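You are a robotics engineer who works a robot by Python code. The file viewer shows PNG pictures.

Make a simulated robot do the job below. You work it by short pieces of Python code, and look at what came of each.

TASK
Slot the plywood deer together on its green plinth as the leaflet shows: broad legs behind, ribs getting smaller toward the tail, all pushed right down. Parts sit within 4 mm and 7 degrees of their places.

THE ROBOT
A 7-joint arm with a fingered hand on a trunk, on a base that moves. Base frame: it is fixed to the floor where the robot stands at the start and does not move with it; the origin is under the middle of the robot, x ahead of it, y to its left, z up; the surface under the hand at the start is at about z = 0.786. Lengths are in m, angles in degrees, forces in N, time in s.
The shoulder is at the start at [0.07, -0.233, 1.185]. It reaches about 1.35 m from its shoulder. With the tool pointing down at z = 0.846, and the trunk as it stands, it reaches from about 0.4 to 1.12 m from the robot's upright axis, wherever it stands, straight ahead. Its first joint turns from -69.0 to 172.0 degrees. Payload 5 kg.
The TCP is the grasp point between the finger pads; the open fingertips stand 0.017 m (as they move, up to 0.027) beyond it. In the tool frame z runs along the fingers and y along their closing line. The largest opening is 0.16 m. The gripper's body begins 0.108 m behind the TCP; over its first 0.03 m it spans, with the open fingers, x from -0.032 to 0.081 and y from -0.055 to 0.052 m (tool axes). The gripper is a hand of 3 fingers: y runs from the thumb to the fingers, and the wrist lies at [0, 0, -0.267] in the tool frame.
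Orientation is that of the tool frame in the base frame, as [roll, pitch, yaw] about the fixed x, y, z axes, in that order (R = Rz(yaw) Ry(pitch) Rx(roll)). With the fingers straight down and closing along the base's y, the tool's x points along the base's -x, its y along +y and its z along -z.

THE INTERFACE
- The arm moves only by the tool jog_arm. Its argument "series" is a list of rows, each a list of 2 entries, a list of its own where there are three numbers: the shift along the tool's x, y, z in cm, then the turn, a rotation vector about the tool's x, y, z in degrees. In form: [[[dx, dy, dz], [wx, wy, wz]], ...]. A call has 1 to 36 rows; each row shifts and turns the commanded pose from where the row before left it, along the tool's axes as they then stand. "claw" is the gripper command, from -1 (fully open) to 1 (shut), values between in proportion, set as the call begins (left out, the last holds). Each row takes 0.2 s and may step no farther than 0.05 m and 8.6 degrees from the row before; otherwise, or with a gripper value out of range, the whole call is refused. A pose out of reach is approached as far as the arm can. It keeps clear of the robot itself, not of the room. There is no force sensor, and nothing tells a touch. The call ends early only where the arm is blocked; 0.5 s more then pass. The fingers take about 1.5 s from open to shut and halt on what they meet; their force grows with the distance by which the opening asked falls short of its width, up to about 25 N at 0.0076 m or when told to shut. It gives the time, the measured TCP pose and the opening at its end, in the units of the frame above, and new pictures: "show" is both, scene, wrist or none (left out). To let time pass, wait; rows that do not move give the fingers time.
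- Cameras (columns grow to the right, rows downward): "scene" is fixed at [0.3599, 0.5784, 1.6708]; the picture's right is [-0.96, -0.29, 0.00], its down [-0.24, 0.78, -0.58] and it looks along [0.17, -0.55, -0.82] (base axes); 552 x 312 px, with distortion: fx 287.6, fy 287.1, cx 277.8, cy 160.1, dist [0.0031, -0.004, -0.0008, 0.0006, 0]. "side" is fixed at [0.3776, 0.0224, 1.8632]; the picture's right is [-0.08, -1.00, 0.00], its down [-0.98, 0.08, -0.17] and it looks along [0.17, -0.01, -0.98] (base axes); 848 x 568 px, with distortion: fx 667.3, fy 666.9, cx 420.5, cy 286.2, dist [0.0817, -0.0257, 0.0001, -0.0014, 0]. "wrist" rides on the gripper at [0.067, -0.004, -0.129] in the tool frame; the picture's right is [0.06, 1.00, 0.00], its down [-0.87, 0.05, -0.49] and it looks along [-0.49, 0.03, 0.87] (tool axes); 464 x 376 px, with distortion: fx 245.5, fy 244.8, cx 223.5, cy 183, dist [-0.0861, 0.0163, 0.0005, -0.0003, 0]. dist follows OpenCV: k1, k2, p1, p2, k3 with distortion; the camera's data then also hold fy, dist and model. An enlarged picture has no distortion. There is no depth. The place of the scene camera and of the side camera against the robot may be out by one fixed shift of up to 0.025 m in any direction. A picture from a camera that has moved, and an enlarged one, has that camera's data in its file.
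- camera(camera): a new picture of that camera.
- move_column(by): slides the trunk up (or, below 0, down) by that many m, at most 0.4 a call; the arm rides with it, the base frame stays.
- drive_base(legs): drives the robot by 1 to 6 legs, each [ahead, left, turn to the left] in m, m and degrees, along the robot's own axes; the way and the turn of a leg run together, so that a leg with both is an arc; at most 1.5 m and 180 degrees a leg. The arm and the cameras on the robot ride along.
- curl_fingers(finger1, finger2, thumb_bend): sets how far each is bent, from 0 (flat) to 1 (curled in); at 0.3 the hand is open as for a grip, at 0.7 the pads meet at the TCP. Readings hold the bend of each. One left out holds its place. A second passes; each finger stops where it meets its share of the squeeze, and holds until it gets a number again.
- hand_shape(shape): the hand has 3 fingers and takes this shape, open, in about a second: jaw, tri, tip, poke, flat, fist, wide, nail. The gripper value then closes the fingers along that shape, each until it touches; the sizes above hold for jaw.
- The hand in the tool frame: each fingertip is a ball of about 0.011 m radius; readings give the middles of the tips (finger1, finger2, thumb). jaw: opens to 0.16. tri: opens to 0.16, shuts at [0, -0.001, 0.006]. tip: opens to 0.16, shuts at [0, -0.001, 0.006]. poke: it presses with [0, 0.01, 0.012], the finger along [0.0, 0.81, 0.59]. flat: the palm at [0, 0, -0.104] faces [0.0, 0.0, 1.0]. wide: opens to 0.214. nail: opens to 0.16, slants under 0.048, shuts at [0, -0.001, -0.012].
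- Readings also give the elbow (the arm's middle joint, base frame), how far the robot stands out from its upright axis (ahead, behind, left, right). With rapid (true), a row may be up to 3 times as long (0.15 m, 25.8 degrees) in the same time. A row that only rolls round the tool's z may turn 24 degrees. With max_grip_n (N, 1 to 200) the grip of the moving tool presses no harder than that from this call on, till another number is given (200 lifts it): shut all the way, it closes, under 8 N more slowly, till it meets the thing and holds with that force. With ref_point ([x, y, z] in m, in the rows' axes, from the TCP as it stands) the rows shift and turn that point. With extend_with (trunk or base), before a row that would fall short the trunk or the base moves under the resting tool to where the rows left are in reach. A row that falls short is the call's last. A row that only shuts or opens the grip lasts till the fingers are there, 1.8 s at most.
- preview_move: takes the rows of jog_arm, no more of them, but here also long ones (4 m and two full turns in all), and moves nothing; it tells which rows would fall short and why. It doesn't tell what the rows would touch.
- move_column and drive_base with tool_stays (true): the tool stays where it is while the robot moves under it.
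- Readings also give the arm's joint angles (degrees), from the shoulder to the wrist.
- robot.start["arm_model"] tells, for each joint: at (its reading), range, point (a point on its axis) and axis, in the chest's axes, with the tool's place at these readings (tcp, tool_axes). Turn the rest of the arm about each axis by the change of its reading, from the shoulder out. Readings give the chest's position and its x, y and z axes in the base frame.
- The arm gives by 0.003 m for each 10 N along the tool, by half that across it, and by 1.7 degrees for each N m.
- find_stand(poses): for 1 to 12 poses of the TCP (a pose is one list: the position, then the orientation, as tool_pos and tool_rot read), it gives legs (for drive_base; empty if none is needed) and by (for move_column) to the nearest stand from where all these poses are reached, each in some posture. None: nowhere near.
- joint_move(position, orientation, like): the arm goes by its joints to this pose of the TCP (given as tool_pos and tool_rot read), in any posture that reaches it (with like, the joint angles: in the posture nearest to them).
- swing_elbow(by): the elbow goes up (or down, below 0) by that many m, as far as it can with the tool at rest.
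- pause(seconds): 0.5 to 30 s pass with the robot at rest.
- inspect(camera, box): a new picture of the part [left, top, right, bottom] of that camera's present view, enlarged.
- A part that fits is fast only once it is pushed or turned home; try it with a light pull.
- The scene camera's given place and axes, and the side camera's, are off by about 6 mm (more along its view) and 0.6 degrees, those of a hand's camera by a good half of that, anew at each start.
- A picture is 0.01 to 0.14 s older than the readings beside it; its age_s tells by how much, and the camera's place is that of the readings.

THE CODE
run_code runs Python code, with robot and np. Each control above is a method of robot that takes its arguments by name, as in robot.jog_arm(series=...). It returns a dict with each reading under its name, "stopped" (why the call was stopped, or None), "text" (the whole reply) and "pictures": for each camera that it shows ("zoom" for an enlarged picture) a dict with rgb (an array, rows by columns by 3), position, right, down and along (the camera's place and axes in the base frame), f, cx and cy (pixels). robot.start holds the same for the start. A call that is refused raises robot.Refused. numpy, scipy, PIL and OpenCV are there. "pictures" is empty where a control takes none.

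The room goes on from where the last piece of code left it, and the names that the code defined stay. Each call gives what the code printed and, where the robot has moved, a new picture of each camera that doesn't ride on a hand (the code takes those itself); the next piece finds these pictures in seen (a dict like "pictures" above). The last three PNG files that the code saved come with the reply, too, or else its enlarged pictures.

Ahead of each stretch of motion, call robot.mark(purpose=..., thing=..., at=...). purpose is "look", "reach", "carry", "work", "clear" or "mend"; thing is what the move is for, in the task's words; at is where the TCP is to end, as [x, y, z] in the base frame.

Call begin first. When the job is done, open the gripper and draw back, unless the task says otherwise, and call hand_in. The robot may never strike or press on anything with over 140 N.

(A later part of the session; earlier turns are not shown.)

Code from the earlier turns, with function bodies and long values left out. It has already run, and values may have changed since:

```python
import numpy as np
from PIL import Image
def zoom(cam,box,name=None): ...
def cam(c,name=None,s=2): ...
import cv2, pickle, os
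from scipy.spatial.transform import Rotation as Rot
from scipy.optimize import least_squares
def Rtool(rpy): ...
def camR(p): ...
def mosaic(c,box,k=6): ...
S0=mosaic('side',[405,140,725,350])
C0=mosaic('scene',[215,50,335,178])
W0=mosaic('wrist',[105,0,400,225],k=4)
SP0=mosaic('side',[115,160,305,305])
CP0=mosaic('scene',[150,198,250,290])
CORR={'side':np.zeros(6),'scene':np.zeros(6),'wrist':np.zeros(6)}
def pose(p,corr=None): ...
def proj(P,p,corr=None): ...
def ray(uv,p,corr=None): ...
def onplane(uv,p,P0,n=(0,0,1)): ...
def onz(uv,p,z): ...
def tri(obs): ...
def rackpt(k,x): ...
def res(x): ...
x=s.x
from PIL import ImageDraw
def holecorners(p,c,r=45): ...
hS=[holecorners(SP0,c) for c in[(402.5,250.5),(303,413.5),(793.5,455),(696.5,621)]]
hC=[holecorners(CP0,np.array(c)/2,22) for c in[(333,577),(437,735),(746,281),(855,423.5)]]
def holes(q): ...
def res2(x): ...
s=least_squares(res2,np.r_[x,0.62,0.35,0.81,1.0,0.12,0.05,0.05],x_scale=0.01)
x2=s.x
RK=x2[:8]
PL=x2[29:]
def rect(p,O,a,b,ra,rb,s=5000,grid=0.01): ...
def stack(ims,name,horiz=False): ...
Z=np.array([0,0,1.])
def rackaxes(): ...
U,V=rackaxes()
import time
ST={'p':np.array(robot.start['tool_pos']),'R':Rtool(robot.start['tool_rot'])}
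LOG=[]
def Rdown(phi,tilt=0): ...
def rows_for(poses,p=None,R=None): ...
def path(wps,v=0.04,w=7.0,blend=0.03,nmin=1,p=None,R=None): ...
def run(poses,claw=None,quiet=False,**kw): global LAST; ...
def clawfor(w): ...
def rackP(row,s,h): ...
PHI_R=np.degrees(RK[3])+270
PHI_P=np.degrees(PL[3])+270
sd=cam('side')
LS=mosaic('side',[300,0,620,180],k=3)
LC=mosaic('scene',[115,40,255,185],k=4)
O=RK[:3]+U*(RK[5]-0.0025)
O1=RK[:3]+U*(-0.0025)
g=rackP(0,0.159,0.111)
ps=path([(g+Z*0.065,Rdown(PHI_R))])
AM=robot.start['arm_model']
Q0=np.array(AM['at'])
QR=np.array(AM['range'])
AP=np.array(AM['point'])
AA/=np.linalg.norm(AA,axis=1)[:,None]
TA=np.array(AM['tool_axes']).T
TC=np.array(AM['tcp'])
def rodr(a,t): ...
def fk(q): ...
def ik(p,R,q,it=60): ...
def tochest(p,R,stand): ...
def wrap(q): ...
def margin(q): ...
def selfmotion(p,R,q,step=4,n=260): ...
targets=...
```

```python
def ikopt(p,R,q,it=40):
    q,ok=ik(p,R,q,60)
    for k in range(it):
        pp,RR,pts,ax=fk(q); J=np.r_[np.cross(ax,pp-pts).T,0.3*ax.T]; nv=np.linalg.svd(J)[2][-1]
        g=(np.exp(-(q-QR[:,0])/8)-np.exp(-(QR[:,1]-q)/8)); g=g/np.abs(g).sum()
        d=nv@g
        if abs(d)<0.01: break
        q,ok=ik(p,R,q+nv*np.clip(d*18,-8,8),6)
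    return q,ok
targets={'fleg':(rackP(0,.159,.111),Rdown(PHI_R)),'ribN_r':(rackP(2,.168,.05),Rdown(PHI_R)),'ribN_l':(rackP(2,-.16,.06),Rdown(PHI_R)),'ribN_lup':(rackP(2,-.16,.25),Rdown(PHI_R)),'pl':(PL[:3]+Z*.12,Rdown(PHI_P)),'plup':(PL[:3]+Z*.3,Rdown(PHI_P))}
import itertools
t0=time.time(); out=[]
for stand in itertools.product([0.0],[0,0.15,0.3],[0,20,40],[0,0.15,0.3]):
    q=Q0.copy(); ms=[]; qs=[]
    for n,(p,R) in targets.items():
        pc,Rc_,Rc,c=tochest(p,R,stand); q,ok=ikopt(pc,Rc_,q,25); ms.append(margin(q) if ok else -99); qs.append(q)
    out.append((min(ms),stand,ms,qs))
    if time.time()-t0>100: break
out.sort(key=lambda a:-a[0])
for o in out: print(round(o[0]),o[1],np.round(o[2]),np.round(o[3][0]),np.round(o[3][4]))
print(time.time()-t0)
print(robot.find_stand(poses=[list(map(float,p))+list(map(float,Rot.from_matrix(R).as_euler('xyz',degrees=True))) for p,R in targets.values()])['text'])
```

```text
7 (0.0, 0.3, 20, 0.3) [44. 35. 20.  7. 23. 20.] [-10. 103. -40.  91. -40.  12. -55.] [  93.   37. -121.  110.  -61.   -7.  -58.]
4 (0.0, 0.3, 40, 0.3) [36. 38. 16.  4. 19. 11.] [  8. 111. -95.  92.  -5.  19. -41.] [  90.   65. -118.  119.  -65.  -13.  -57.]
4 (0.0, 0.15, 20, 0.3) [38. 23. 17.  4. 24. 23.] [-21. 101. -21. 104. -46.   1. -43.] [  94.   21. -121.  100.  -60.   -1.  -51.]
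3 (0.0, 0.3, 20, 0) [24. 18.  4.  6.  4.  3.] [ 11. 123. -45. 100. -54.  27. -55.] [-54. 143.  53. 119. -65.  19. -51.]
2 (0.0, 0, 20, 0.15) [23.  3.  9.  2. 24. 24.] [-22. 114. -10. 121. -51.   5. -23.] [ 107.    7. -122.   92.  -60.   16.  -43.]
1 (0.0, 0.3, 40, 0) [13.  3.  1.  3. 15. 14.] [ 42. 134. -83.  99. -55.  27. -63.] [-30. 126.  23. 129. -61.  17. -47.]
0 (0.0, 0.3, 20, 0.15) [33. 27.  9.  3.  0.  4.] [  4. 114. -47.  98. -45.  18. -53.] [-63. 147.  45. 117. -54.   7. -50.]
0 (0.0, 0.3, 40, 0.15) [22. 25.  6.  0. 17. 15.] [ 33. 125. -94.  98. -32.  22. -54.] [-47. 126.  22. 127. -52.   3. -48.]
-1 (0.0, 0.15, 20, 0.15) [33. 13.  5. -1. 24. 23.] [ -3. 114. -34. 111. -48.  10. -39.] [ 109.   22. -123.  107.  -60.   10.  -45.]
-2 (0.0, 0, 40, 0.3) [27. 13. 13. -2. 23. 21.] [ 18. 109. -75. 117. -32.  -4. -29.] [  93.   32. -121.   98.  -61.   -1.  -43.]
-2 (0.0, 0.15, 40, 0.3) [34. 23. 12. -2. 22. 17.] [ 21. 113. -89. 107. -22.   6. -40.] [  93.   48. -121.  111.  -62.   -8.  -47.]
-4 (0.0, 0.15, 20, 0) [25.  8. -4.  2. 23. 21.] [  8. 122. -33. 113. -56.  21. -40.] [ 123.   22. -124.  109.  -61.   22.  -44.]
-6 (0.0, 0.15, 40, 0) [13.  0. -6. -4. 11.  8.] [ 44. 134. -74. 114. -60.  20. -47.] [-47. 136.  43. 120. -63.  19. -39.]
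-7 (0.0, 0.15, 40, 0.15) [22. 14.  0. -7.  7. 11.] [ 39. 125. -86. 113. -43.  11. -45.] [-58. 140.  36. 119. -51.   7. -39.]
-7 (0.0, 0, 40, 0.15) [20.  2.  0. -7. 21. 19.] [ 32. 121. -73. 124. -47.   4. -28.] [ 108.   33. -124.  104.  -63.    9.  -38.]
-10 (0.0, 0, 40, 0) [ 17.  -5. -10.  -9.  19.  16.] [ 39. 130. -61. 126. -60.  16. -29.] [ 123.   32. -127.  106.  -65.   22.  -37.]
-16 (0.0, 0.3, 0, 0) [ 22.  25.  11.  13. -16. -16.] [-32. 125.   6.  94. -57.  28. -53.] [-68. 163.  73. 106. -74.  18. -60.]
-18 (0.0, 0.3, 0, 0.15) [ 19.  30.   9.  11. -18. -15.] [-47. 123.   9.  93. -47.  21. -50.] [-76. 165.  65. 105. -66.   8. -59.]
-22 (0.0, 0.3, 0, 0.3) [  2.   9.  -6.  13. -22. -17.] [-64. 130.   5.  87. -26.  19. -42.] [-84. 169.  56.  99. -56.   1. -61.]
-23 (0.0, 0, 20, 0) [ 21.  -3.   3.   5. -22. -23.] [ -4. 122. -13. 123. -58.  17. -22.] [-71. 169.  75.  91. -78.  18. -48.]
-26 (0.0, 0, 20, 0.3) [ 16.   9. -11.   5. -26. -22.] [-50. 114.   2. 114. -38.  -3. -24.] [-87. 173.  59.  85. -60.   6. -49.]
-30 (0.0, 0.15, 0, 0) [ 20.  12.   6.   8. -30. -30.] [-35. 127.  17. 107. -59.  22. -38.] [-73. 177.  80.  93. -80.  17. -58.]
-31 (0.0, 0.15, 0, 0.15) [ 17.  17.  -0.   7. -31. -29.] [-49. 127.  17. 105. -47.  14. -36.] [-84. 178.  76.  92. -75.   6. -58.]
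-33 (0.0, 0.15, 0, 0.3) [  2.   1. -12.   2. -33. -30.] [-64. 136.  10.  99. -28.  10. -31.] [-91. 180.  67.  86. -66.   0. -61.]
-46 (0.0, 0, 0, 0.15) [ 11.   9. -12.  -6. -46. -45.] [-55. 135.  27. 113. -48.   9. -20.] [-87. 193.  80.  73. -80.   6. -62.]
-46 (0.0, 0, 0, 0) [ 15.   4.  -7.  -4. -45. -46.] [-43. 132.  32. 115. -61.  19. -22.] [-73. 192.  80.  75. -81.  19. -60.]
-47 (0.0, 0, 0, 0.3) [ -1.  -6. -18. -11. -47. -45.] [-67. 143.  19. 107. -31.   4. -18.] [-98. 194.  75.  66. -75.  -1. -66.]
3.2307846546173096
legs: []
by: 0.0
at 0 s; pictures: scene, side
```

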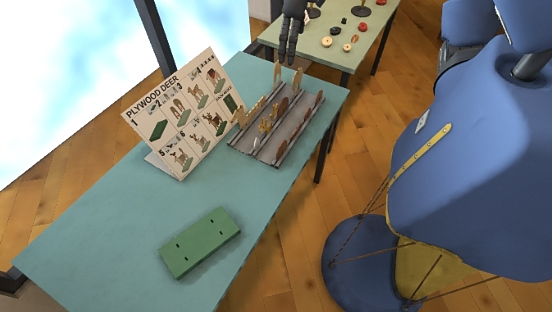

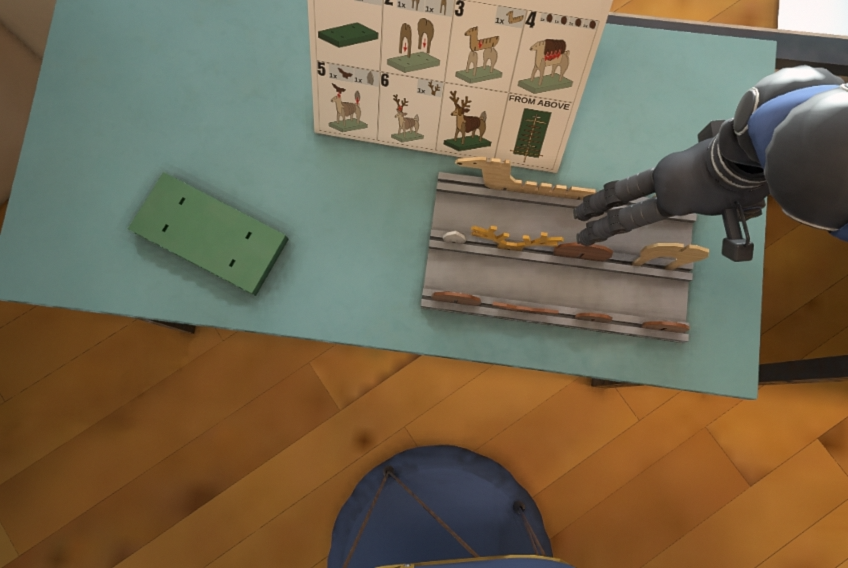

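```python
def segdist(a,b,c,d):
    t=np.linspace(0,1,25)[:,None]; P=a+(b-a)*t; u=d-c; s=np.clip((P-c)@u/(u@u),0,1); return np.linalg.norm(P-(c+s[:,None]*u),axis=1).min()
CS=pose(S0)[0]; CC=pose(C0)[0]
def los(q,Rc,c,T):
    pts=fk(q)[2]@Rc.T+c
    return [min(segdist(pts[i],pts[j],C,T) for i,j in((1,3),(3,4),(4,5))) for C in(CS,CC)]
def track(stand,seq,q):
    ms=[];qs=[]
    for p,R in seq:
        pc,Rc_,Rc,c=tochest(p,R,stand); q,ok=ikopt(pc,Rc_,q,6 if qs else 25); ms.append(margin(q) if ok else -99); qs.append(q)
    return ms,qs,Rc,c
a=rackP(2,-.16,.17); b=PL[:3]+Z*.28
seq=[targets['fleg'],targets['ribN_r'],targets['ribN_l'],(a,Rdown(PHI_R))]+[(a+(b-a)*t,Rdown(PHI_R+(PHI_P-PHI_R)*t)) for t in(.2,.4,.6,.8,1)]+[targets['pl']]
t0=time.time(); out=[]
for stand in itertools.product([-0.25,-0.12,0.0],[0.15,0.3,0.45,0.6],[0,15,30,45],[0,0.12,0.24,0.34]):
    ms,qs,Rc,c=track(stand,seq,Q0.copy()); out.append((min(ms),stand,ms,qs,los(qs[-1],Rc,c,PL[:3]+Z*.1),Rc@fk(qs[-1])[2][3]+c))
out.sort(key=lambda a:-a[0])
for o in out[:30]: print(round(o[0]),o[1],np.round(o[2]).astype(int),np.round(o[3][0]).astype(int),np.round(o[3][-1]).astype(int),np.round(o[4],2),np.round(o[5],2))
print(time.time()-t0)
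print('table edge',onz([(0,299),(400,350),(758,398)],dict(sd,cam='side'),0.786))
```

```text
21 (-0.25, 0.45, 45, 0.24) [31 43 35 26 28 31 31 30 27 21] [  14   92 -110   33   11   59  -24] [-45 116   3  96 -43  14 -79] [0.02 0.13] [0.46 0.12 1.58]
20 (-0.12, 0.6, 30, 0.12) [34 35 27 20 23 24 24 23 21 28] [-31 102 -55  36  -8  64 -48] [-29 119   1 112 -53  13 -84] [0.02 0.13] [0.44 0.09 1.53]
19 (-0.25, 0.45, 45, 0.12) [40 31 26 19 22 24 24 23 21 29] [  9 103 -93  42 -13  61 -45] [-29 118  -4  99 -52  19 -80] [0.03 0.13] [0.42 0.09 1.52]
18 (0.0, 0.6, 15, 0.12) [33 34 29 26 22 19 18 19 18 19] [-33 110 -28  54 -40  47 -75] [-45 128  24 122 -53   8 -76] [0.04 0.13] [0.51 0.04 1.53]
18 (-0.25, 0.3, 45, 0.12) [35 25 31 24 26 26 24 22 18 21] [ 12 112 -77  67 -34  42 -52] [-45 126  15  97 -51  20 -70] [0.01 0.13] [0.47 0.05 1.52]
18 (-0.12, 0.45, 30, 0.12) [36 28 27 24 22 22 23 22 18 20] [ -2 111 -59  66 -37  42 -62] [-45 127  21 112 -53  13 -70] [0.04 0.13] [0.51 0.03 1.53]
15 (-0.12, 0.6, 30, 0) [36 26 19 15 17 17 17 17 15 23] [-18 109 -65  38 -15  69 -54] [-16 124  -2 113 -58  22 -84] [0.04 0.13] [0.39 0.09 1.48]
15 (0.0, 0.6, 30, 0.24) [47 38 32 21 20 19 16 15 16 21] [  7 100 -90  51 -10  49 -56] [-35 110  -1 123 -50  -4 -80] [0.01 0.13] [0.56 0.04 1.57]
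14 (-0.12, 0.3, 45, 0.24) [34 34 23 17 16 16 19 23 24 14] [ 19 113 -97  82 -15  30 -43] [-52 125  12 111 -41   5 -59] [0.03 0.13] [0.61 0.06 1.6 ]
14 (-0.25, 0.45, 45, 0) [37 21 19 14 16 17 17 17 15 24] [  7 110 -87  43 -24  66 -53] [-17 123  -8 100 -57  27 -82] [0.05 0.13] [0.38 0.09 1.47]
14 (0.0, 0.6, 15, 0) [30 27 25 19 19 19 18 17 14 19] [-24 117 -37  56 -43  53 -76] [-33 128  24 123 -61  19 -76] [0.01 0.13] [0.45 0.03 1.47]
14 (-0.12, 0.45, 45, 0.24) [29 14 31 21 22 21 21 23 25 30] [  35  107 -118   60  -11   43  -48] [-31 110  -6 114 -49   2 -74] [0.03 0.13] [0.56 0.05 1.57]
13 (-0.12, 0.45, 45, 0.34) [28 43 39 30 27 25 25 26 28 13] [   7   92 -119   49   29   39  -15] [-53 113   3 108 -36  -1 -73] [0.05 0.13] [0.6  0.1  1.63]
13 (-0.12, 0.45, 30, 0) [29 19 24 17 19 19 18 16 13 19] [  1 118 -59  66 -44  47 -67] [-33 128  20 113 -60  21 -71] [0.01 0.13] [0.47 0.01 1.47]
13 (-0.25, 0.45, 30, 0.12) [18 34 35 28 27 25 22 19 14 13] [-48 110 -30  44 -19  59 -46] [-53 132  23  93 -51  22 -79] [0.04 0.13] [0.41 0.09 1.52]
13 (-0.12, 0.3, 45, 0.12) [25 18 16 13 13 14 17 22 20 25] [ 31 122 -92  85 -35  31 -54] [-38 122  13 115 -53  11 -59] [0.09 0.13] [0.58 0.   1.53]
13 (-0.25, 0.3, 45, 0) [28 15 24 17 19 19 18 16 13 20] [ 12 119 -73  67 -43  47 -57] [-34 127  13  97 -59  27 -72] [0.01 0.13] [0.43 0.03 1.46]
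12 (0.0, 0.6, 30, 0.12) [38 29 21 12 15 17 15 14 15 16] [ 13 109 -87  55 -26  51 -68] [-14 116 -11 128 -54   5 -77] [0.05 0.13] [0.51 0.04 1.53]
11 (-0.25, 0.3, 30, 0.34) [22 49 26 16 11 11 16 18 18 24] [ 55  79 -88  45 -62  18 -78] [  88   43 -119   77  -60    6  -82] [0.03 0.13] [0.48 0.03 1.5 ]
11 (0.0, 0.6, 30, 0.34) [40 49 41 31 27 23 20 18 18 11] [ -1  90 -85  42  -5  49 -51] [-55 115   4 117 -35  -8 -80] [0.08 0.13] [0.62 0.1  1.64]
10 (-0.12, 0.45, 45, 0.12) [31 21 20 10 13 18 20 22 22 26] [  33  116 -105   64  -29   45  -61] [-13 117 -15 118 -52  10 -72] [0.05 0.13] [0.51 0.04 1.54]
10 (-0.12, 0.6, 15, 0) [14 27 28 22 21 19 17 14 10 15] [-52 120 -30  39 -10  69 -47] [-43 132  30 106 -61  23 -85] [0.04 0.13] [0.39 0.08 1.45]
10 (0.0, 0.45, 30, 0.24) [38 35 21 15 12 10 10 11 15 12] [ 17 109 -84  77 -26  30 -59] [-54 128  16 124 -42  -3 -62] [0.01 0.13] [0.66 0.06 1.61]
10 (-0.12, 0.3, 30, 0.12) [33 25 19 15 16 18 21 16 11 10] [  6 114 -55  85 -44  28 -54] [-56 137  34 108 -54  14 -60] [0.07 0.13] [0.56 0.   1.52]
9 (-0.12, 0.45, 30, 0.24) [45 38 33 27 25 24 25 26 20  9] [-10 102 -53  61 -34  37 -62] [-57 131  17 109 -40   7 -69] [0.01 0.13] [0.55 0.09 1.61]
9 (-0.25, 0.45, 30, 0) [31 27 28 21 21 19 17 14  9 15] [-35 115 -39  45 -29  64 -54] [-44 132  24  93 -61  28 -82] [0.05 0.13] [0.38 0.08 1.45]
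9 (-0.25, 0.15, 45, 0.12) [32 24 27 24 27 25 21 17 11  9] [ 14 115 -66  83 -42  30 -44] [-57 136  27  89 -51  24 -62] [0.03 0.13] [0.49 0.02 1.51]
9 (0.0, 0.6, 15, 0.24) [ 9 43 35 30 25 21 20 20 20  9] [-57 107 -15  51 -24  46 -63] [-57 132  19 118 -41   1 -76] [0.03 0.13] [0.56 0.09 1.61]
9 (-0.25, 0.3, 45, 0.24) [43 36 37 31 32 33 30 27 21  9] [  8 104 -79  62 -24  39 -46] [-57 129  13  94 -38  17 -66] [0.01 0.13] [0.49 0.1  1.59]
9 (0.0, 0.45, 30, 0) [23 11 12 11  9  9 10 13 15 14] [ 23 124 -74  81 -48  38 -70] [-25 126  17 130 -60  17 -60] [0.06 0.13] [ 0.55 -0.02  1.48]
18.716960668563843
table edge [[ 0.6152  0.6928  0.786 ]
 [ 0.4768  0.0412  0.786 ]
 [ 0.3526 -0.5256  0.786 ]]
at 0 s; pictures: none, as the robot has not moved
```

```python
p0=ST['p']; tgt=PL[:3]+Z*.28
ps=[(p0+(tgt-p0)*t,Rdown(180+(PHI_P-180)*t)) for t in np.linspace(0,1,21)[1:]]
print(robot.preview_move(series=rows_for(ps))['text'])
ms,qs,_,_=track((0,0,0,0),ps,Q0.copy()); print(np.round(ms))
a=rackP(2,-.16,.17); b=PL[:3]+Z*.25
seq=[targets['fleg'],targets['ribN_r'],targets['ribN_l'],(a,Rdown(PHI_R))]+[(a+(b-a)*t,Rdown(PHI_R+(PHI_P-PHI_R)*t)) for t in(.25,.5,.75,1)]+[(PL[:3]+Z*.30+np.array([.05,.08,0]),Rdown(PHI_P)),targets['pl']]
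def width(p,R,q):
    """angle of elbow swing that stays within all limits, and the best line of sight in it"""
    res=[]
    for sg in(1,-1):
        qq=q.copy(); prev=None
        for k in range(40):
            pp,RR,pts,ax=fk(qq); J=np.r_[np.cross(ax,pp-pts).T,0.3*ax.T]; nv=np.linalg.svd(J)[2][-1]
            if prev is None: nv=nv*sg*np.sign(nv[2])
            elif nv@prev<0: nv=-nv
            prev=nv; qq,ok=ik(p,R,qq+nv*8,6)
            if margin(qq)<5: break
            res.append(qq)
    return res
out=[]
for stand in itertools.product([-0.2,-0.12,-0.05],[0.35,0.42,0.5],[25,32,40],[0.08,0.16]):
    ms,qs,Rc,c=track(stand,seq,Q0.copy()); pc,Rr,_,_=tochest(*targets['pl'],stand)
    ww=width(pc,Rr,qs[-1])+[qs[-1]]; ls=[los(q,Rc,c,PL[:3]+Z*.1)[0] for q in ww]
    out.append((min(ms),stand,ms,qs,max(ls),len(ww),ww[int(np.argmax(ls))]))
out.sort(key=lambda a:-a[0])
for o in out[:25]: print(round(o[0]),o[1],np.round(o[2]).astype(int),np.round(o[3][0]).astype(int),np.round(o[3][-1]).astype(int),np.round(o[4],2),o[5],np.round(o[6]).astype(int))
```

```text
would fall short: row 7, 8, 9, 10, 11, 12, 13, 14, 15, 16, 17, 18, 19, 20 (row 7: joint 2, 5 at its end (1 is at the shoulder); short by 0.034 m and 7.0 degrees; another posture of the arm reaches the last pose; with extend_with the robot looks for a place from which the rows are in reach)
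fingertips at the last pose, as now bent (base frame): [[0.657, 0.255, 1.082], [0.632, 0.271, 1.082], [0.742, 0.417, 1.084]]
[  9.   7.   5.   3.   0.  -2.  -5.  -8. -10. -13. -16. -19. -22. -26. -29. -32. -35. -39. -42. -46.]
20 (-0.2, 0.5, 40, 0.16) [39 36 29 21 25 27 27 25 20 31] [ -1 100 -83  41 -11  59 -46] [-33 116   0 104 -51  14 -81] 0.12 16 [-37 135 -17 106 -23  20 -70]
18 (-0.12, 0.42, 40, 0.16) [35 27 26 18 20 19 22 24 19 29] [ 21 112 -91  69 -27  40 -56] [-37 118   7 115 -52   8 -69] 0.08 13 [-37 138 -11 116 -24  13 -60]
17 (-0.12, 0.5, 32, 0.16) [41 32 31 24 25 24 25 23 17 24] [ -3 106 -66  56 -30  47 -62] [-42 121  12 113 -51   9 -75] 0.1 11 [-40 140  -8 114 -24  15 -66]
17 (-0.2, 0.42, 40, 0.16) [41 31 31 24 27 28 27 23 17 24] [  6 106 -78  57 -27  47 -54] [-42 121  10 104 -50  14 -74] 0.09 12 [-42 139 -10 106 -23  20 -63]
16 (-0.12, 0.5, 40, 0.16) [40 29 26 16 20 23 23 26 21 29] [ 22 107 -99  55 -21  50 -57] [-23 115  -8 115 -51   8 -76] 0.12 14 [-34 139 -23 117 -17  14 -65]
16 (-0.2, 0.5, 40, 0.08) [41 28 23 17 21 22 23 21 16 27] [  1 106 -83  44 -18  61 -52] [-23 120  -4 106 -54  19 -81] 0.12 12 [-30 141 -23 108 -20  26 -68]
16 (-0.12, 0.35, 40, 0.16) [32 25 21 17 16 18 22 22 16 21] [ 23 115 -86  79 -32  33 -55] [-45 124  16 114 -50   9 -63] 0.09 10 [-47 121  21 113 -55   8 -64]
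16 (-0.05, 0.5, 32, 0.16) [37 29 25 18 17 16 16 20 19 22] [ 14 110 -82  66 -30  41 -63] [-37 119  10 122 -52   4 -70] 0.09 12 [-37 139  -9 123 -25   9 -64]
15 (-0.2, 0.5, 32, 0.16) [25 36 35 28 29 28 26 21 15 19] [-41 104 -38  42 -20  57 -51] [-47 125  15 101 -49  16 -79] 0.12 10 [-45 141  -6 103 -23  22 -68]
15 (-0.12, 0.5, 32, 0.08) [36 26 26 20 22 23 23 20 15 25] [  0 111 -67  58 -34  50 -64] [-32 122  11 114 -56  15 -75] 0.07 12 [-31 141  -9 116 -29  20 -67]
14 (-0.05, 0.5, 32, 0.08) [32 22 21 14 17 15 16 20 16 20] [ 15 115 -79  68 -36  43 -67] [-26 121   7 124 -56  11 -70] 0.07 11 [-27 141 -11 125 -28  15 -64]
14 (-0.05, 0.5, 25, 0.16) [39 31 26 22 18 17 19 20 14 18] [ -4 108 -57  66 -36  39 -66] [-48 127  21 119 -50   6 -69] 0.07 9 [-53 121  31 119 -59   4 -71]
14 (-0.2, 0.42, 40, 0.08) [36 24 26 20 22 23 23 20 14 25] [  7 111 -76  58 -33  50 -59] [-33 122   8 105 -55  18 -75] 0.07 12 [-33 140 -11 107 -28  25 -65]
14 (-0.12, 0.42, 40, 0.08) [30 19 21 14 19 19 22 21 16 26] [ 22 117 -87  70 -35  42 -61] [-26 121   4 117 -56  14 -68] 0.06 12 [-42 104  36 115 -79   7 -73]
14 (-0.2, 0.35, 40, 0.16) [37 29 30 26 26 28 25 20 14 17] [  9 110 -74  67 -32  40 -54] [-49 126  17 103 -49  15 -68] 0.05 9 [-59 116  39 101 -65   9 -74]
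14 (-0.12, 0.35, 40, 0.08) [27 17 18 16 16 17 22 19 14 23] [ 25 120 -82  80 -40  35 -59] [-36 124  16 115 -56  14 -63] 0.07 11 [-56 110  49 113 -78   7 -68]
14 (-0.12, 0.42, 32, 0.16) [37 29 26 23 21 21 25 20 14 17] [  4 110 -66  69 -35  37 -60] [-49 127  20 112 -50  10 -67] 0.07 9 [-61 117  42 111 -65   5 -72]
13 (-0.05, 0.42, 32, 0.16) [33 26 19 15 13 13 15 21 15 19] [ 19 114 -79  78 -35  32 -61] [-47 125  20 121 -51   5 -62] 0.1 9 [-52 119  30 121 -59   3 -64]
12 (-0.05, 0.5, 25, 0.08) [33 25 23 21 18 17 19 18 12 21] [ -1 114 -58  68 -40  42 -68] [-40 126  22 121 -57  12 -69] 0.06 11 [-61 113  56 119 -78   6 -73]
12 (-0.2, 0.5, 32, 0.08) [38 30 30 24 24 24 22 18 12 22] [-28 108 -48  44 -26  60 -56] [-39 125  15 103 -56  20 -81] 0.1 12 [-37 141  -6 105 -29  26 -70]
12 (-0.05, 0.5, 40, 0.16) [34 23 22 12 15 14 14 17 22 20] [  32  113 -106   65  -24   43  -61] [-16 114 -14 124 -52   3 -72] 0.12 13 [-31 139 -25 125 -17   7 -64]
12 (-0.12, 0.5, 25, 0.16) [39 35 33 29 26 26 24 19 12 15] [-27 106 -34  55 -39  44 -67] [-51 129  22 110 -49  11 -74] 0.04 7 [-59 122  38 109 -62   7 -78]
12 (-0.05, 0.42, 32, 0.08) [28 19 16 14 12 12 15 19 13 21] [ 21 119 -75  80 -42  35 -64] [-38 124  20 123 -57  11 -62] 0.08 11 [-51 114  42 122 -73   7 -65]
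12 (-0.12, 0.42, 32, 0.08) [32 23 23 21 20 21 22 18 12 21] [  7 115 -65  71 -40  40 -62] [-41 126  22 113 -56  15 -68] 0.05 10 [-57 115  49 112 -75   9 -72]
11 (-0.12, 0.5, 40, 0.08) [35 22 19 11 16 20 22 21 18 27] [ 21 112 -93  57 -30  52 -63] [-14 119 -11 117 -54  14 -75] 0.1 10 [-23 139 -24 118 -25  19 -67]
at 0 s; pictures: scene, side
```

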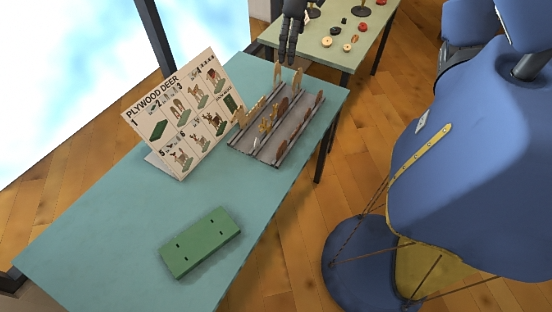

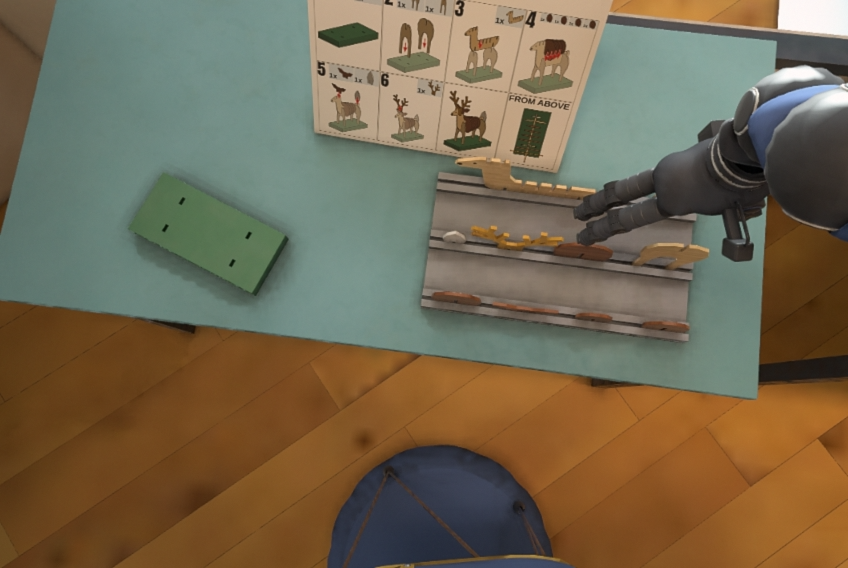

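```python
q=Q0.copy(); p0,R0=ST['p'],ST['R']; th=np.radians(35)
for st_ in [(0,0,0,d) for d in(.05,.1,.15)]+[(-(1-np.cos(th*t))/th*.49,np.sin(th*t)/th*.49,35*t,.15) for t in np.linspace(.1,1,10)]:
    pc,Rr,Rc,c=tochest(p0,R0,st_); q,ok=ikopt(pc,Rr,q,5); print(np.round(st_,2),np.round(q),round(margin(q)),np.round(Rc@fk(q)[2][3]+c,2))
robot.mark(purpose='reach',thing='front legs (taking a stand that reaches rack and plinth)',at=[float(a) for a in ST['p']])
r=robot.move_column(by=0.15,tool_stays=True); print(r['text'])
if not r['stopped']:
    r=robot.drive_base(legs=[[0.0,0.49,35]],tool_stays=True); print(r['text'])
LAST=r
```

```text
[0.   0.   0.   0.05] [-28. 137.  41. 128. -64.  32.  73.] 10 [ 0.3 -0.6  1.6]
[0.  0.  0.  0.1] [-34. 135.  43. 130. -65.  26.  75.] 12 [ 0.33 -0.61  1.62]
[0.   0.   0.   0.15] [-40. 134.  43. 131. -64.  21.  76.] 13 [ 0.35 -0.62  1.64]
[-0.    0.05  3.5   0.15] [-31. 128.  32. 131. -64.  21.  70.] 13 [ 0.32 -0.6   1.63]
[-0.01  0.1   7.    0.15] [-19. 124.  16. 130. -64.  21.  63.] 14 [ 0.29 -0.56  1.64]
[-0.01  0.15 10.5   0.15] [ -6. 124.  -1. 129. -61.  21.  56.] 15 [ 0.25 -0.51  1.65]
[-0.02  0.19 14.    0.15] [  4. 125. -16. 126. -60.  22.  49.] 18 [ 0.22 -0.47  1.65]
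[-0.04  0.24 17.5   0.15] [ 13. 126. -29. 122. -60.  23.  42.] 21 [ 0.2  -0.42  1.65]
[-0.05  0.29 21.    0.15] [ 19. 127. -40. 117. -60.  24.  35.] 20 [ 0.19 -0.36  1.65]
[-0.07  0.33 24.5   0.15] [ 23. 129. -49. 111. -59.  26.  29.] 18 [ 0.18 -0.31  1.65]
[-0.09  0.38 28.    0.15] [ 26. 129. -56. 105. -58.  28.  23.] 18 [ 0.17 -0.26  1.65]
[-0.12  0.42 31.5   0.15] [ 27. 130. -63.  98. -57.  31.  18.] 17 [ 0.18 -0.2   1.64]
[-0.15  0.46 35.    0.15] [ 28. 130. -69.  90. -55.  35.  13.] 17 [ 0.19 -0.15  1.64]
clock: 2.8
tool_pos: [0.5772, -0.2839, 1.1147]
tool_rot: [179.9, -0.1, 180.0]
grip_width: 0.16
shape: jaw
bend: [0.3, 0.3, 0.3]
fingertips: [[0.0152, 0.0899, 0.0069], [-0.0144, 0.0901, 0.0069], [-0.0003, -0.0922, 0.005]]
joint angles: [-30.3, 143.6, 28.4, 131.6, -48.7, 22.6, 78.1]
elbow: [0.3328, -0.5505, 1.7146]
trunk travel left (down, up): [-0.725, 0.215]
robot x, y, heading: [0.0031, 0.0004, 0.0]
stands out: [0.634, 0.28, 0.28, 0.655]
chest position: [0.0034, -0.0049, 1.3332]
chest axes: [[1.0, 0.0, -0.0033], [0.0, 1.0, 0.0041], [0.0033, -0.0041, 1.0]]
clock: 13.2
tool_pos: [0.5789, -0.283, 1.1159]
tool_rot: [-180.0, -0.2, -179.6]
grip_width: 0.1601
shape: jaw
bend: [0.3, 0.3, 0.3]
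fingertips: [[0.0149, 0.0898, 0.0068], [-0.0155, 0.0904, 0.0062], [-0.0003, -0.0922, 0.005]]
joint angles: [29.7, 130.5, -68.9, 90.5, -57.8, 33.7, 12.3]
elbow: [0.1772, -0.149, 1.6368]
trunk travel left (down, up): [-0.725, 0.215]
robot x, y, heading: [-0.1454, 0.4579, 35.1]
stands out: [0.28, 0.28, 0.28, 1.118]
chest position: [-0.138, 0.4529, 1.3334]
chest axes: [[0.8179, 0.5754, -0.0003], [-0.5754, 0.8178, 0.0068], [0.0042, -0.0053, 1.0]]
at 13 s; pictures: scene, side
```

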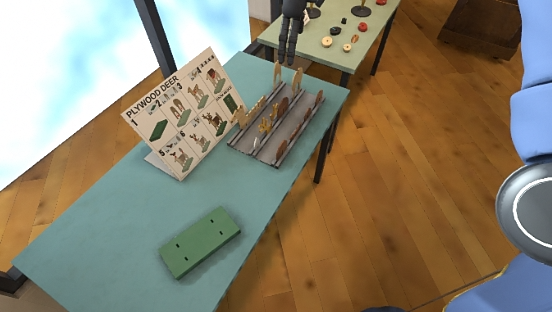

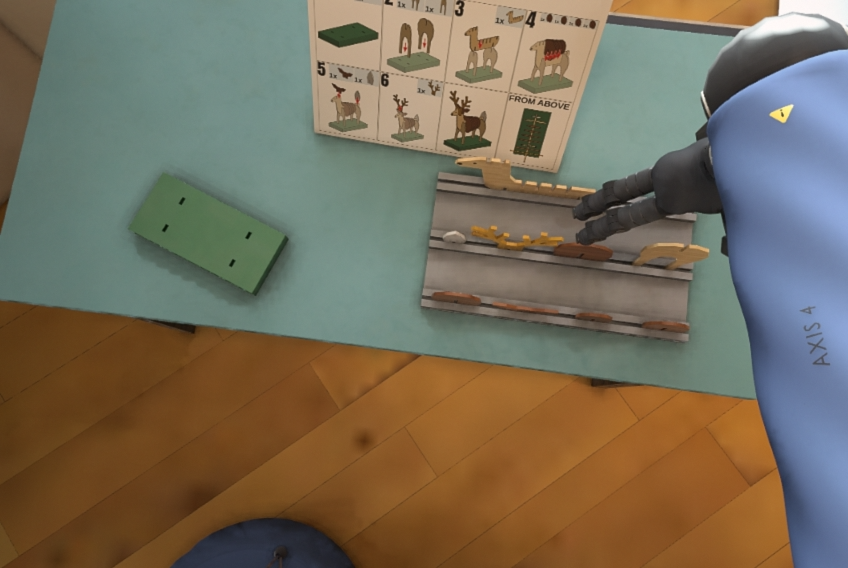

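```python
ST['p']=np.array(LAST['tool_pos']); ST['R']=Rtool(LAST['tool_rot'])
def wshot(box=(60,0,400,330),k=4):
    p=mosaic('wrist',list(box),k=k); p['tool_pos']=np.array(LAST['tool_pos']); p['tool_R']=Rtool(LAST['tool_rot']); p['cmd']=(ST['p'].copy(),ST['R'].copy()); p['tips']=np.array(LAST['fingertips'])
    print('cam in tool',p['tool_R'].T@(p['position']-p['tool_pos']),Rot.from_matrix(p['tool_R'].T@camR(p)).as_euler('xyz',degrees=True),p['rgb'].shape,p['f'])
    return p
W0['tool_pos']=np.array(robot.start['tool_pos']); W0['tool_R']=Rtool(robot.start['tool_rot'])
print(W0['tool_R'].T@(W0['position']-W0['tool_pos']),Rot.from_matrix(W0['tool_R'].T@camR(W0)).as_euler('xyz',degrees=True))
W0b=wshot((105,0,400,225))
g=rackP(0,0.159,0.111); a=rackP(2,-.16,.17); b=PL[:3]+Z*.25
full=[(g+Z*0.065,Rdown(PHI_R)),(g,Rdown(PHI_R)),(g+Z*.12,Rdown(PHI_R)),(a+Z*.06,Rdown(PHI_R+30))]+[(a+Z*.06+(b-a)*t,Rdown(PHI_R+30+40*t)) for t in(.33,.66,1)]+[(PL[:3]+Z*.1,Rdown(PHI_P)),(b,Rdown(PHI_P)),(a,Rdown(PHI_R)),(rackP(2,-.16,.04),Rdown(PHI_R))]
t=robot.preview_move(series=rows_for(full[:8]))['text']; print(t)
if t.startswith('every'):
    robot.mark(purpose='reach',thing='front (narrow) legs',at=[float(a) for a in g])
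    run(path([(g+Z*0.065,Rdown(PHI_R))]),claw=clawfor(0.04))
    W1=wshot((40,0,420,376)); Image.fromarray(W1['rgb']).save('a.png')
    C1=mosaic('scene',[230,0,330,120]); Image.fromarray(C1['rgb']).save('b.png')
```

```text
[ 0.0665 -0.0055 -0.1282] [-29.4788   0.095   86.4723]
cam in tool [ 0.067  -0.004  -0.1302] [-29.4147  -0.0026  86.4205] (974, 1280, 3) 970.1
every row is in reach
fingertips at the last pose, as now bent (base frame): [[0.657, 0.255, 0.904], [0.631, 0.271, 0.904], [0.742, 0.416, 0.905]]
t 16.9 rows 13 pos [0.674, -0.4083, 0.9785] err mm [0.2 0.6 2. ] rot err [ 0.27 -0.16  0.12] grip 0.04 stopped None
  q [4.8, 114.6, -73.3, 64.1, -30.1, 47.6, -58.6] elbow [0.3426, -0.1255, 1.5364] tips [[0.0146, 0.0303, 0.0058], [-0.0155, 0.0304, 0.0055], [-0.0002, -0.0315, 0.0051]]
cam in tool [ 0.0666 -0.0036 -0.1315] [-29.346    0.142   86.5052] (1638, 1657, 3) 967.7
at 17 s; pictures: scene, side, a.png, b.png
```

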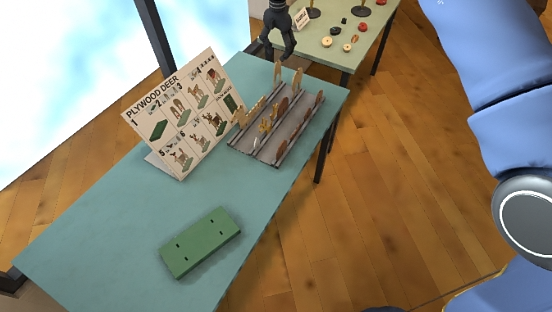

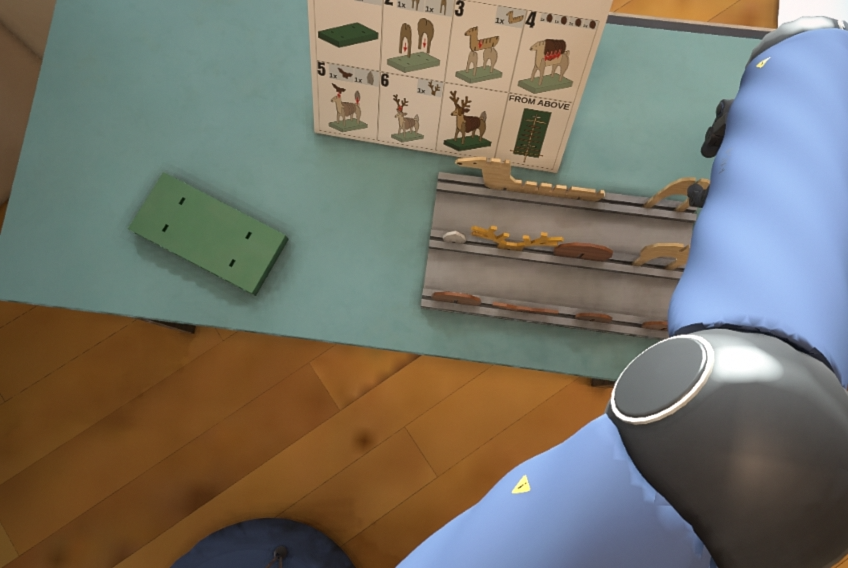

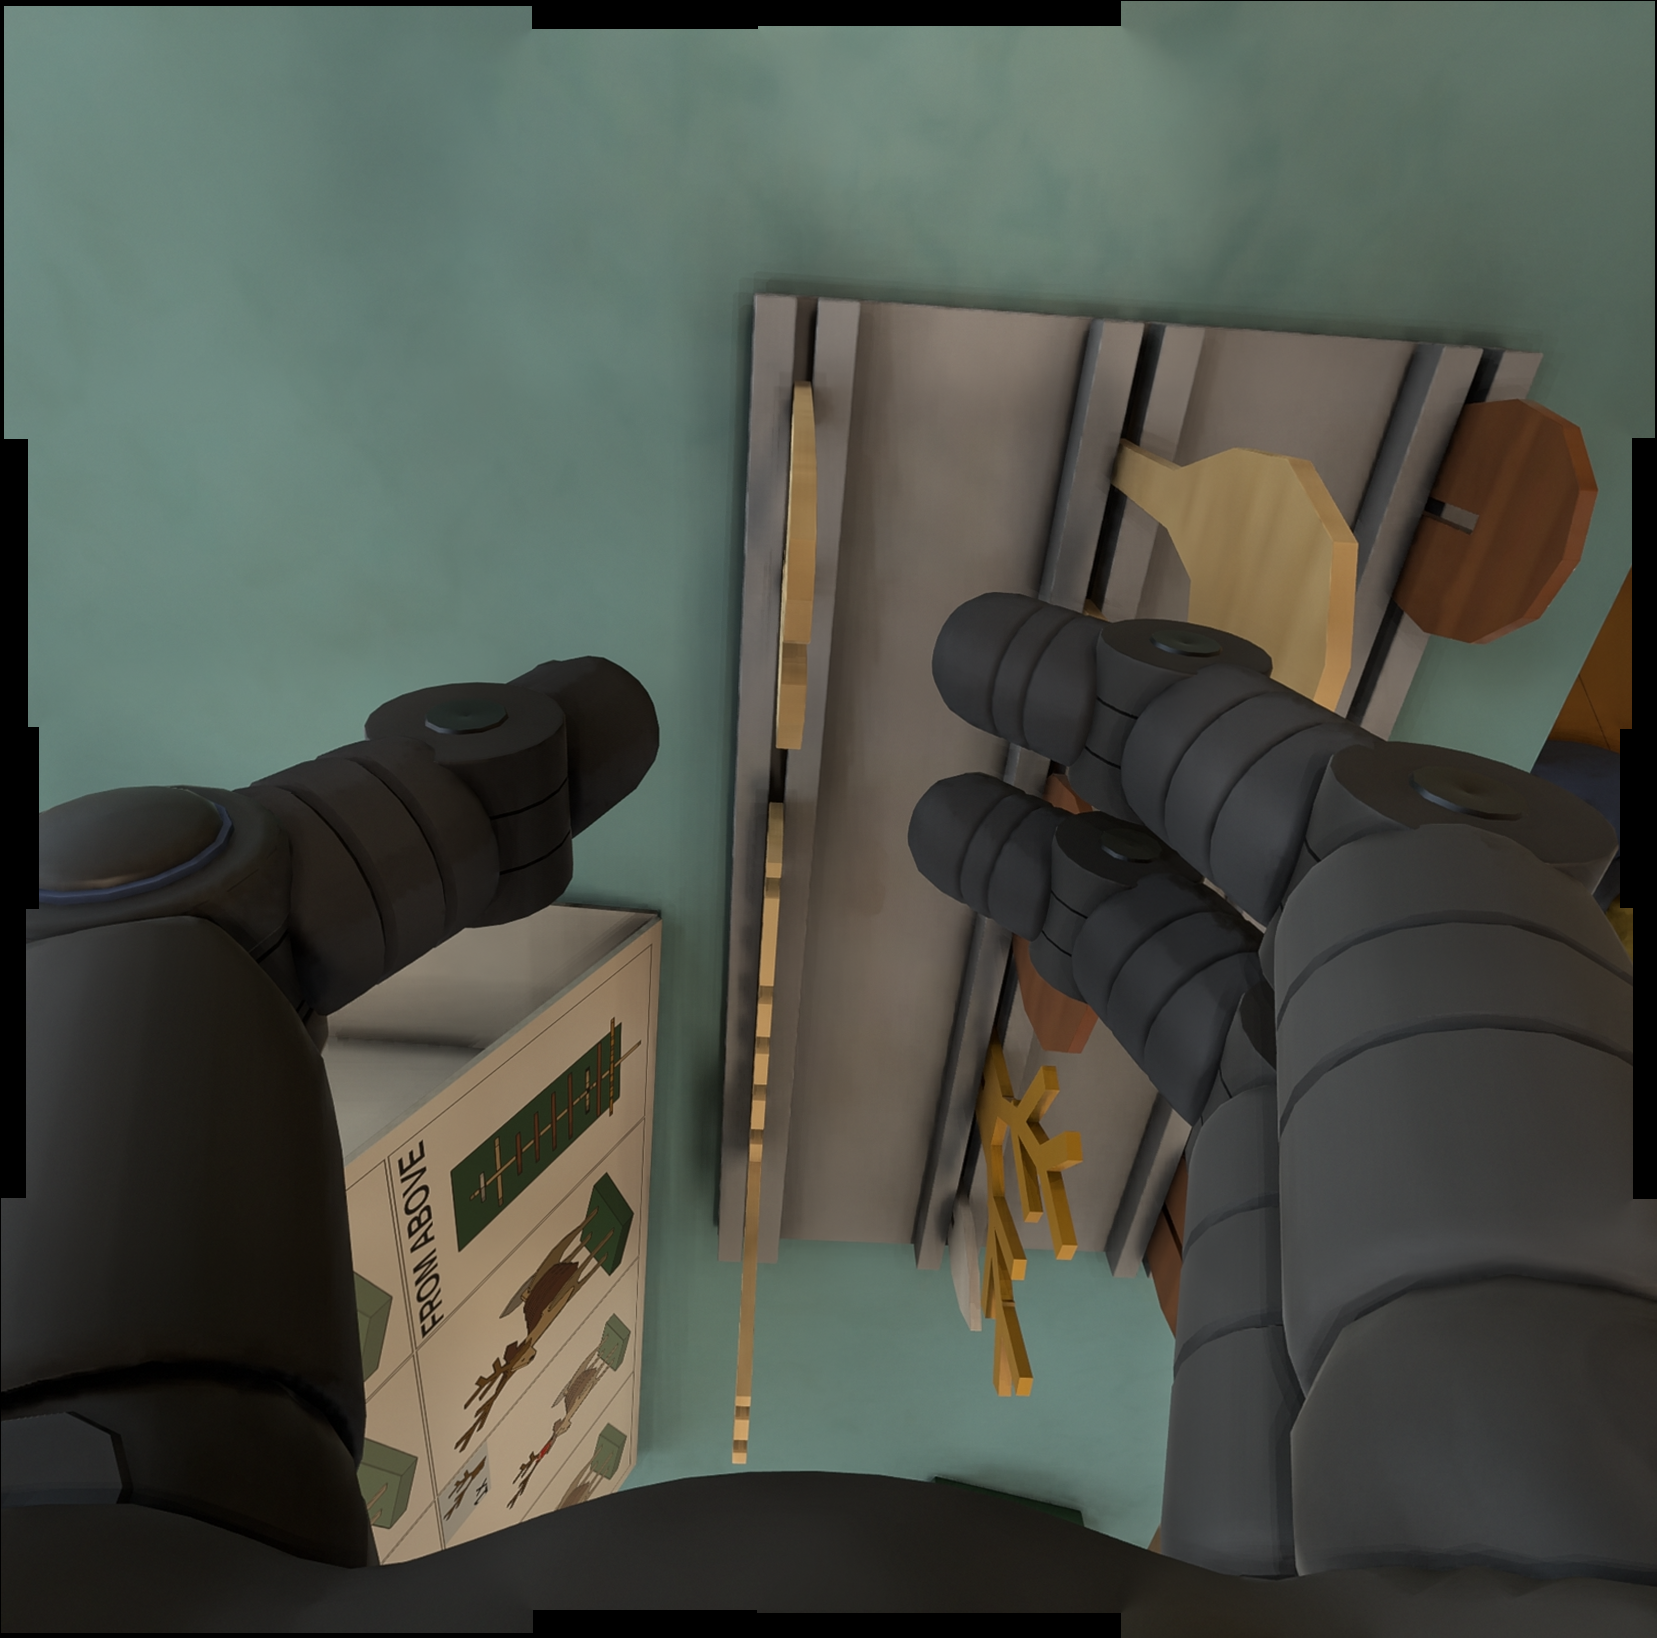

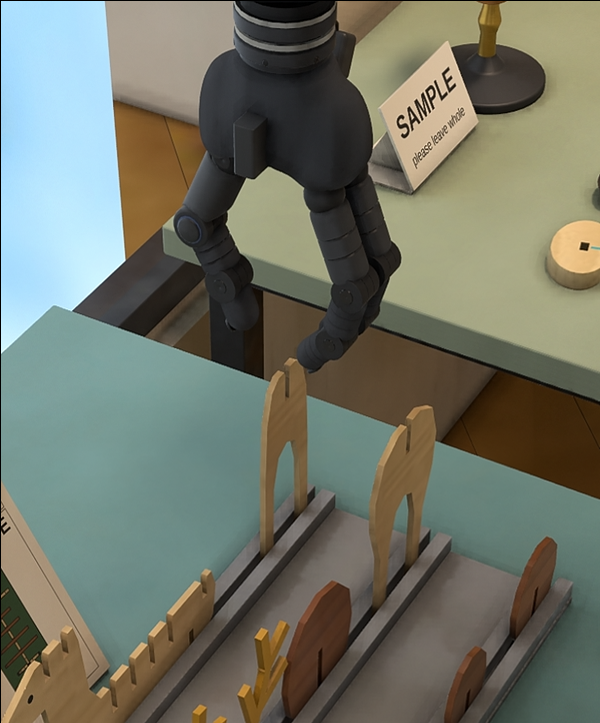

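```python
S1=mosaic('side',[405,140,725,350])
def intool(uv,p,xplane):
    Rt=p['tool_R']; P=onplane(uv,p,p['tool_pos']+Rt[:,0]*xplane,Rt[:,0]); return (P-p['tool_pos'])@Rt
print('finger joints',intool([(1186,645),(1468,792)],W1,0.029)); print('thumb joints',intool([(466,716),(130,835)],W1,0.015))
Rt=W1['tool_R']
for nm,uv,xp in[('f2',[(346,295),(322,240)],-0.029),('th',[(223,290),(190,226)],-0.015)]: print(nm,(onplane(uv,C1,W1['tool_pos']+Rt[:,0]*xp,Rt[:,0])-W1['tool_pos'])@Rt)
a=rect(C1,W1['tool_pos']+Rt[:,0]*-0.015,Rt[:,1],-Rt[:,2],(-0.11,0.11),(-0.03,0.18),s=3500)
b=rect(C1,W1['tool_pos'],Rt[:,1],-Rt[:,2],(-0.11,0.11),(-0.03,0.18),s=3500)
stack([a,b],'a.png',True)
# far faces seen from the wrist
stack([rect(W1,RK[:3]+U*(-RK[5]+0.0025),-V,Z,(0.12,0.22),(-0.015,0.08),s=7000),rect(W1,RK[:3]+U*(0.0025),-V,Z,(0.12,0.22),(-0.015,0.15),s=5000)],'b.png',True)
p=zoom('side',[530,0,610,40]);p2=zoom('side',[325,58,445,100]);stack([p['rgb'],p2['rgb']],'c.png',True)
```

```text
finger joints [[ 0.029   0.0468 -0.0198]
 [ 0.029   0.0598 -0.0552]]
thumb joints [[ 0.015  -0.0408 -0.0216]
 [ 0.015  -0.0637 -0.0521]]
f2 [[-0.029   0.0595 -0.0578]
 [-0.029   0.0414 -0.0894]]
th [[-0.015  -0.0389 -0.0207]
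 [-0.015  -0.063  -0.059 ]]
at 17 s; pictures: a.png, b.png, c.png
```

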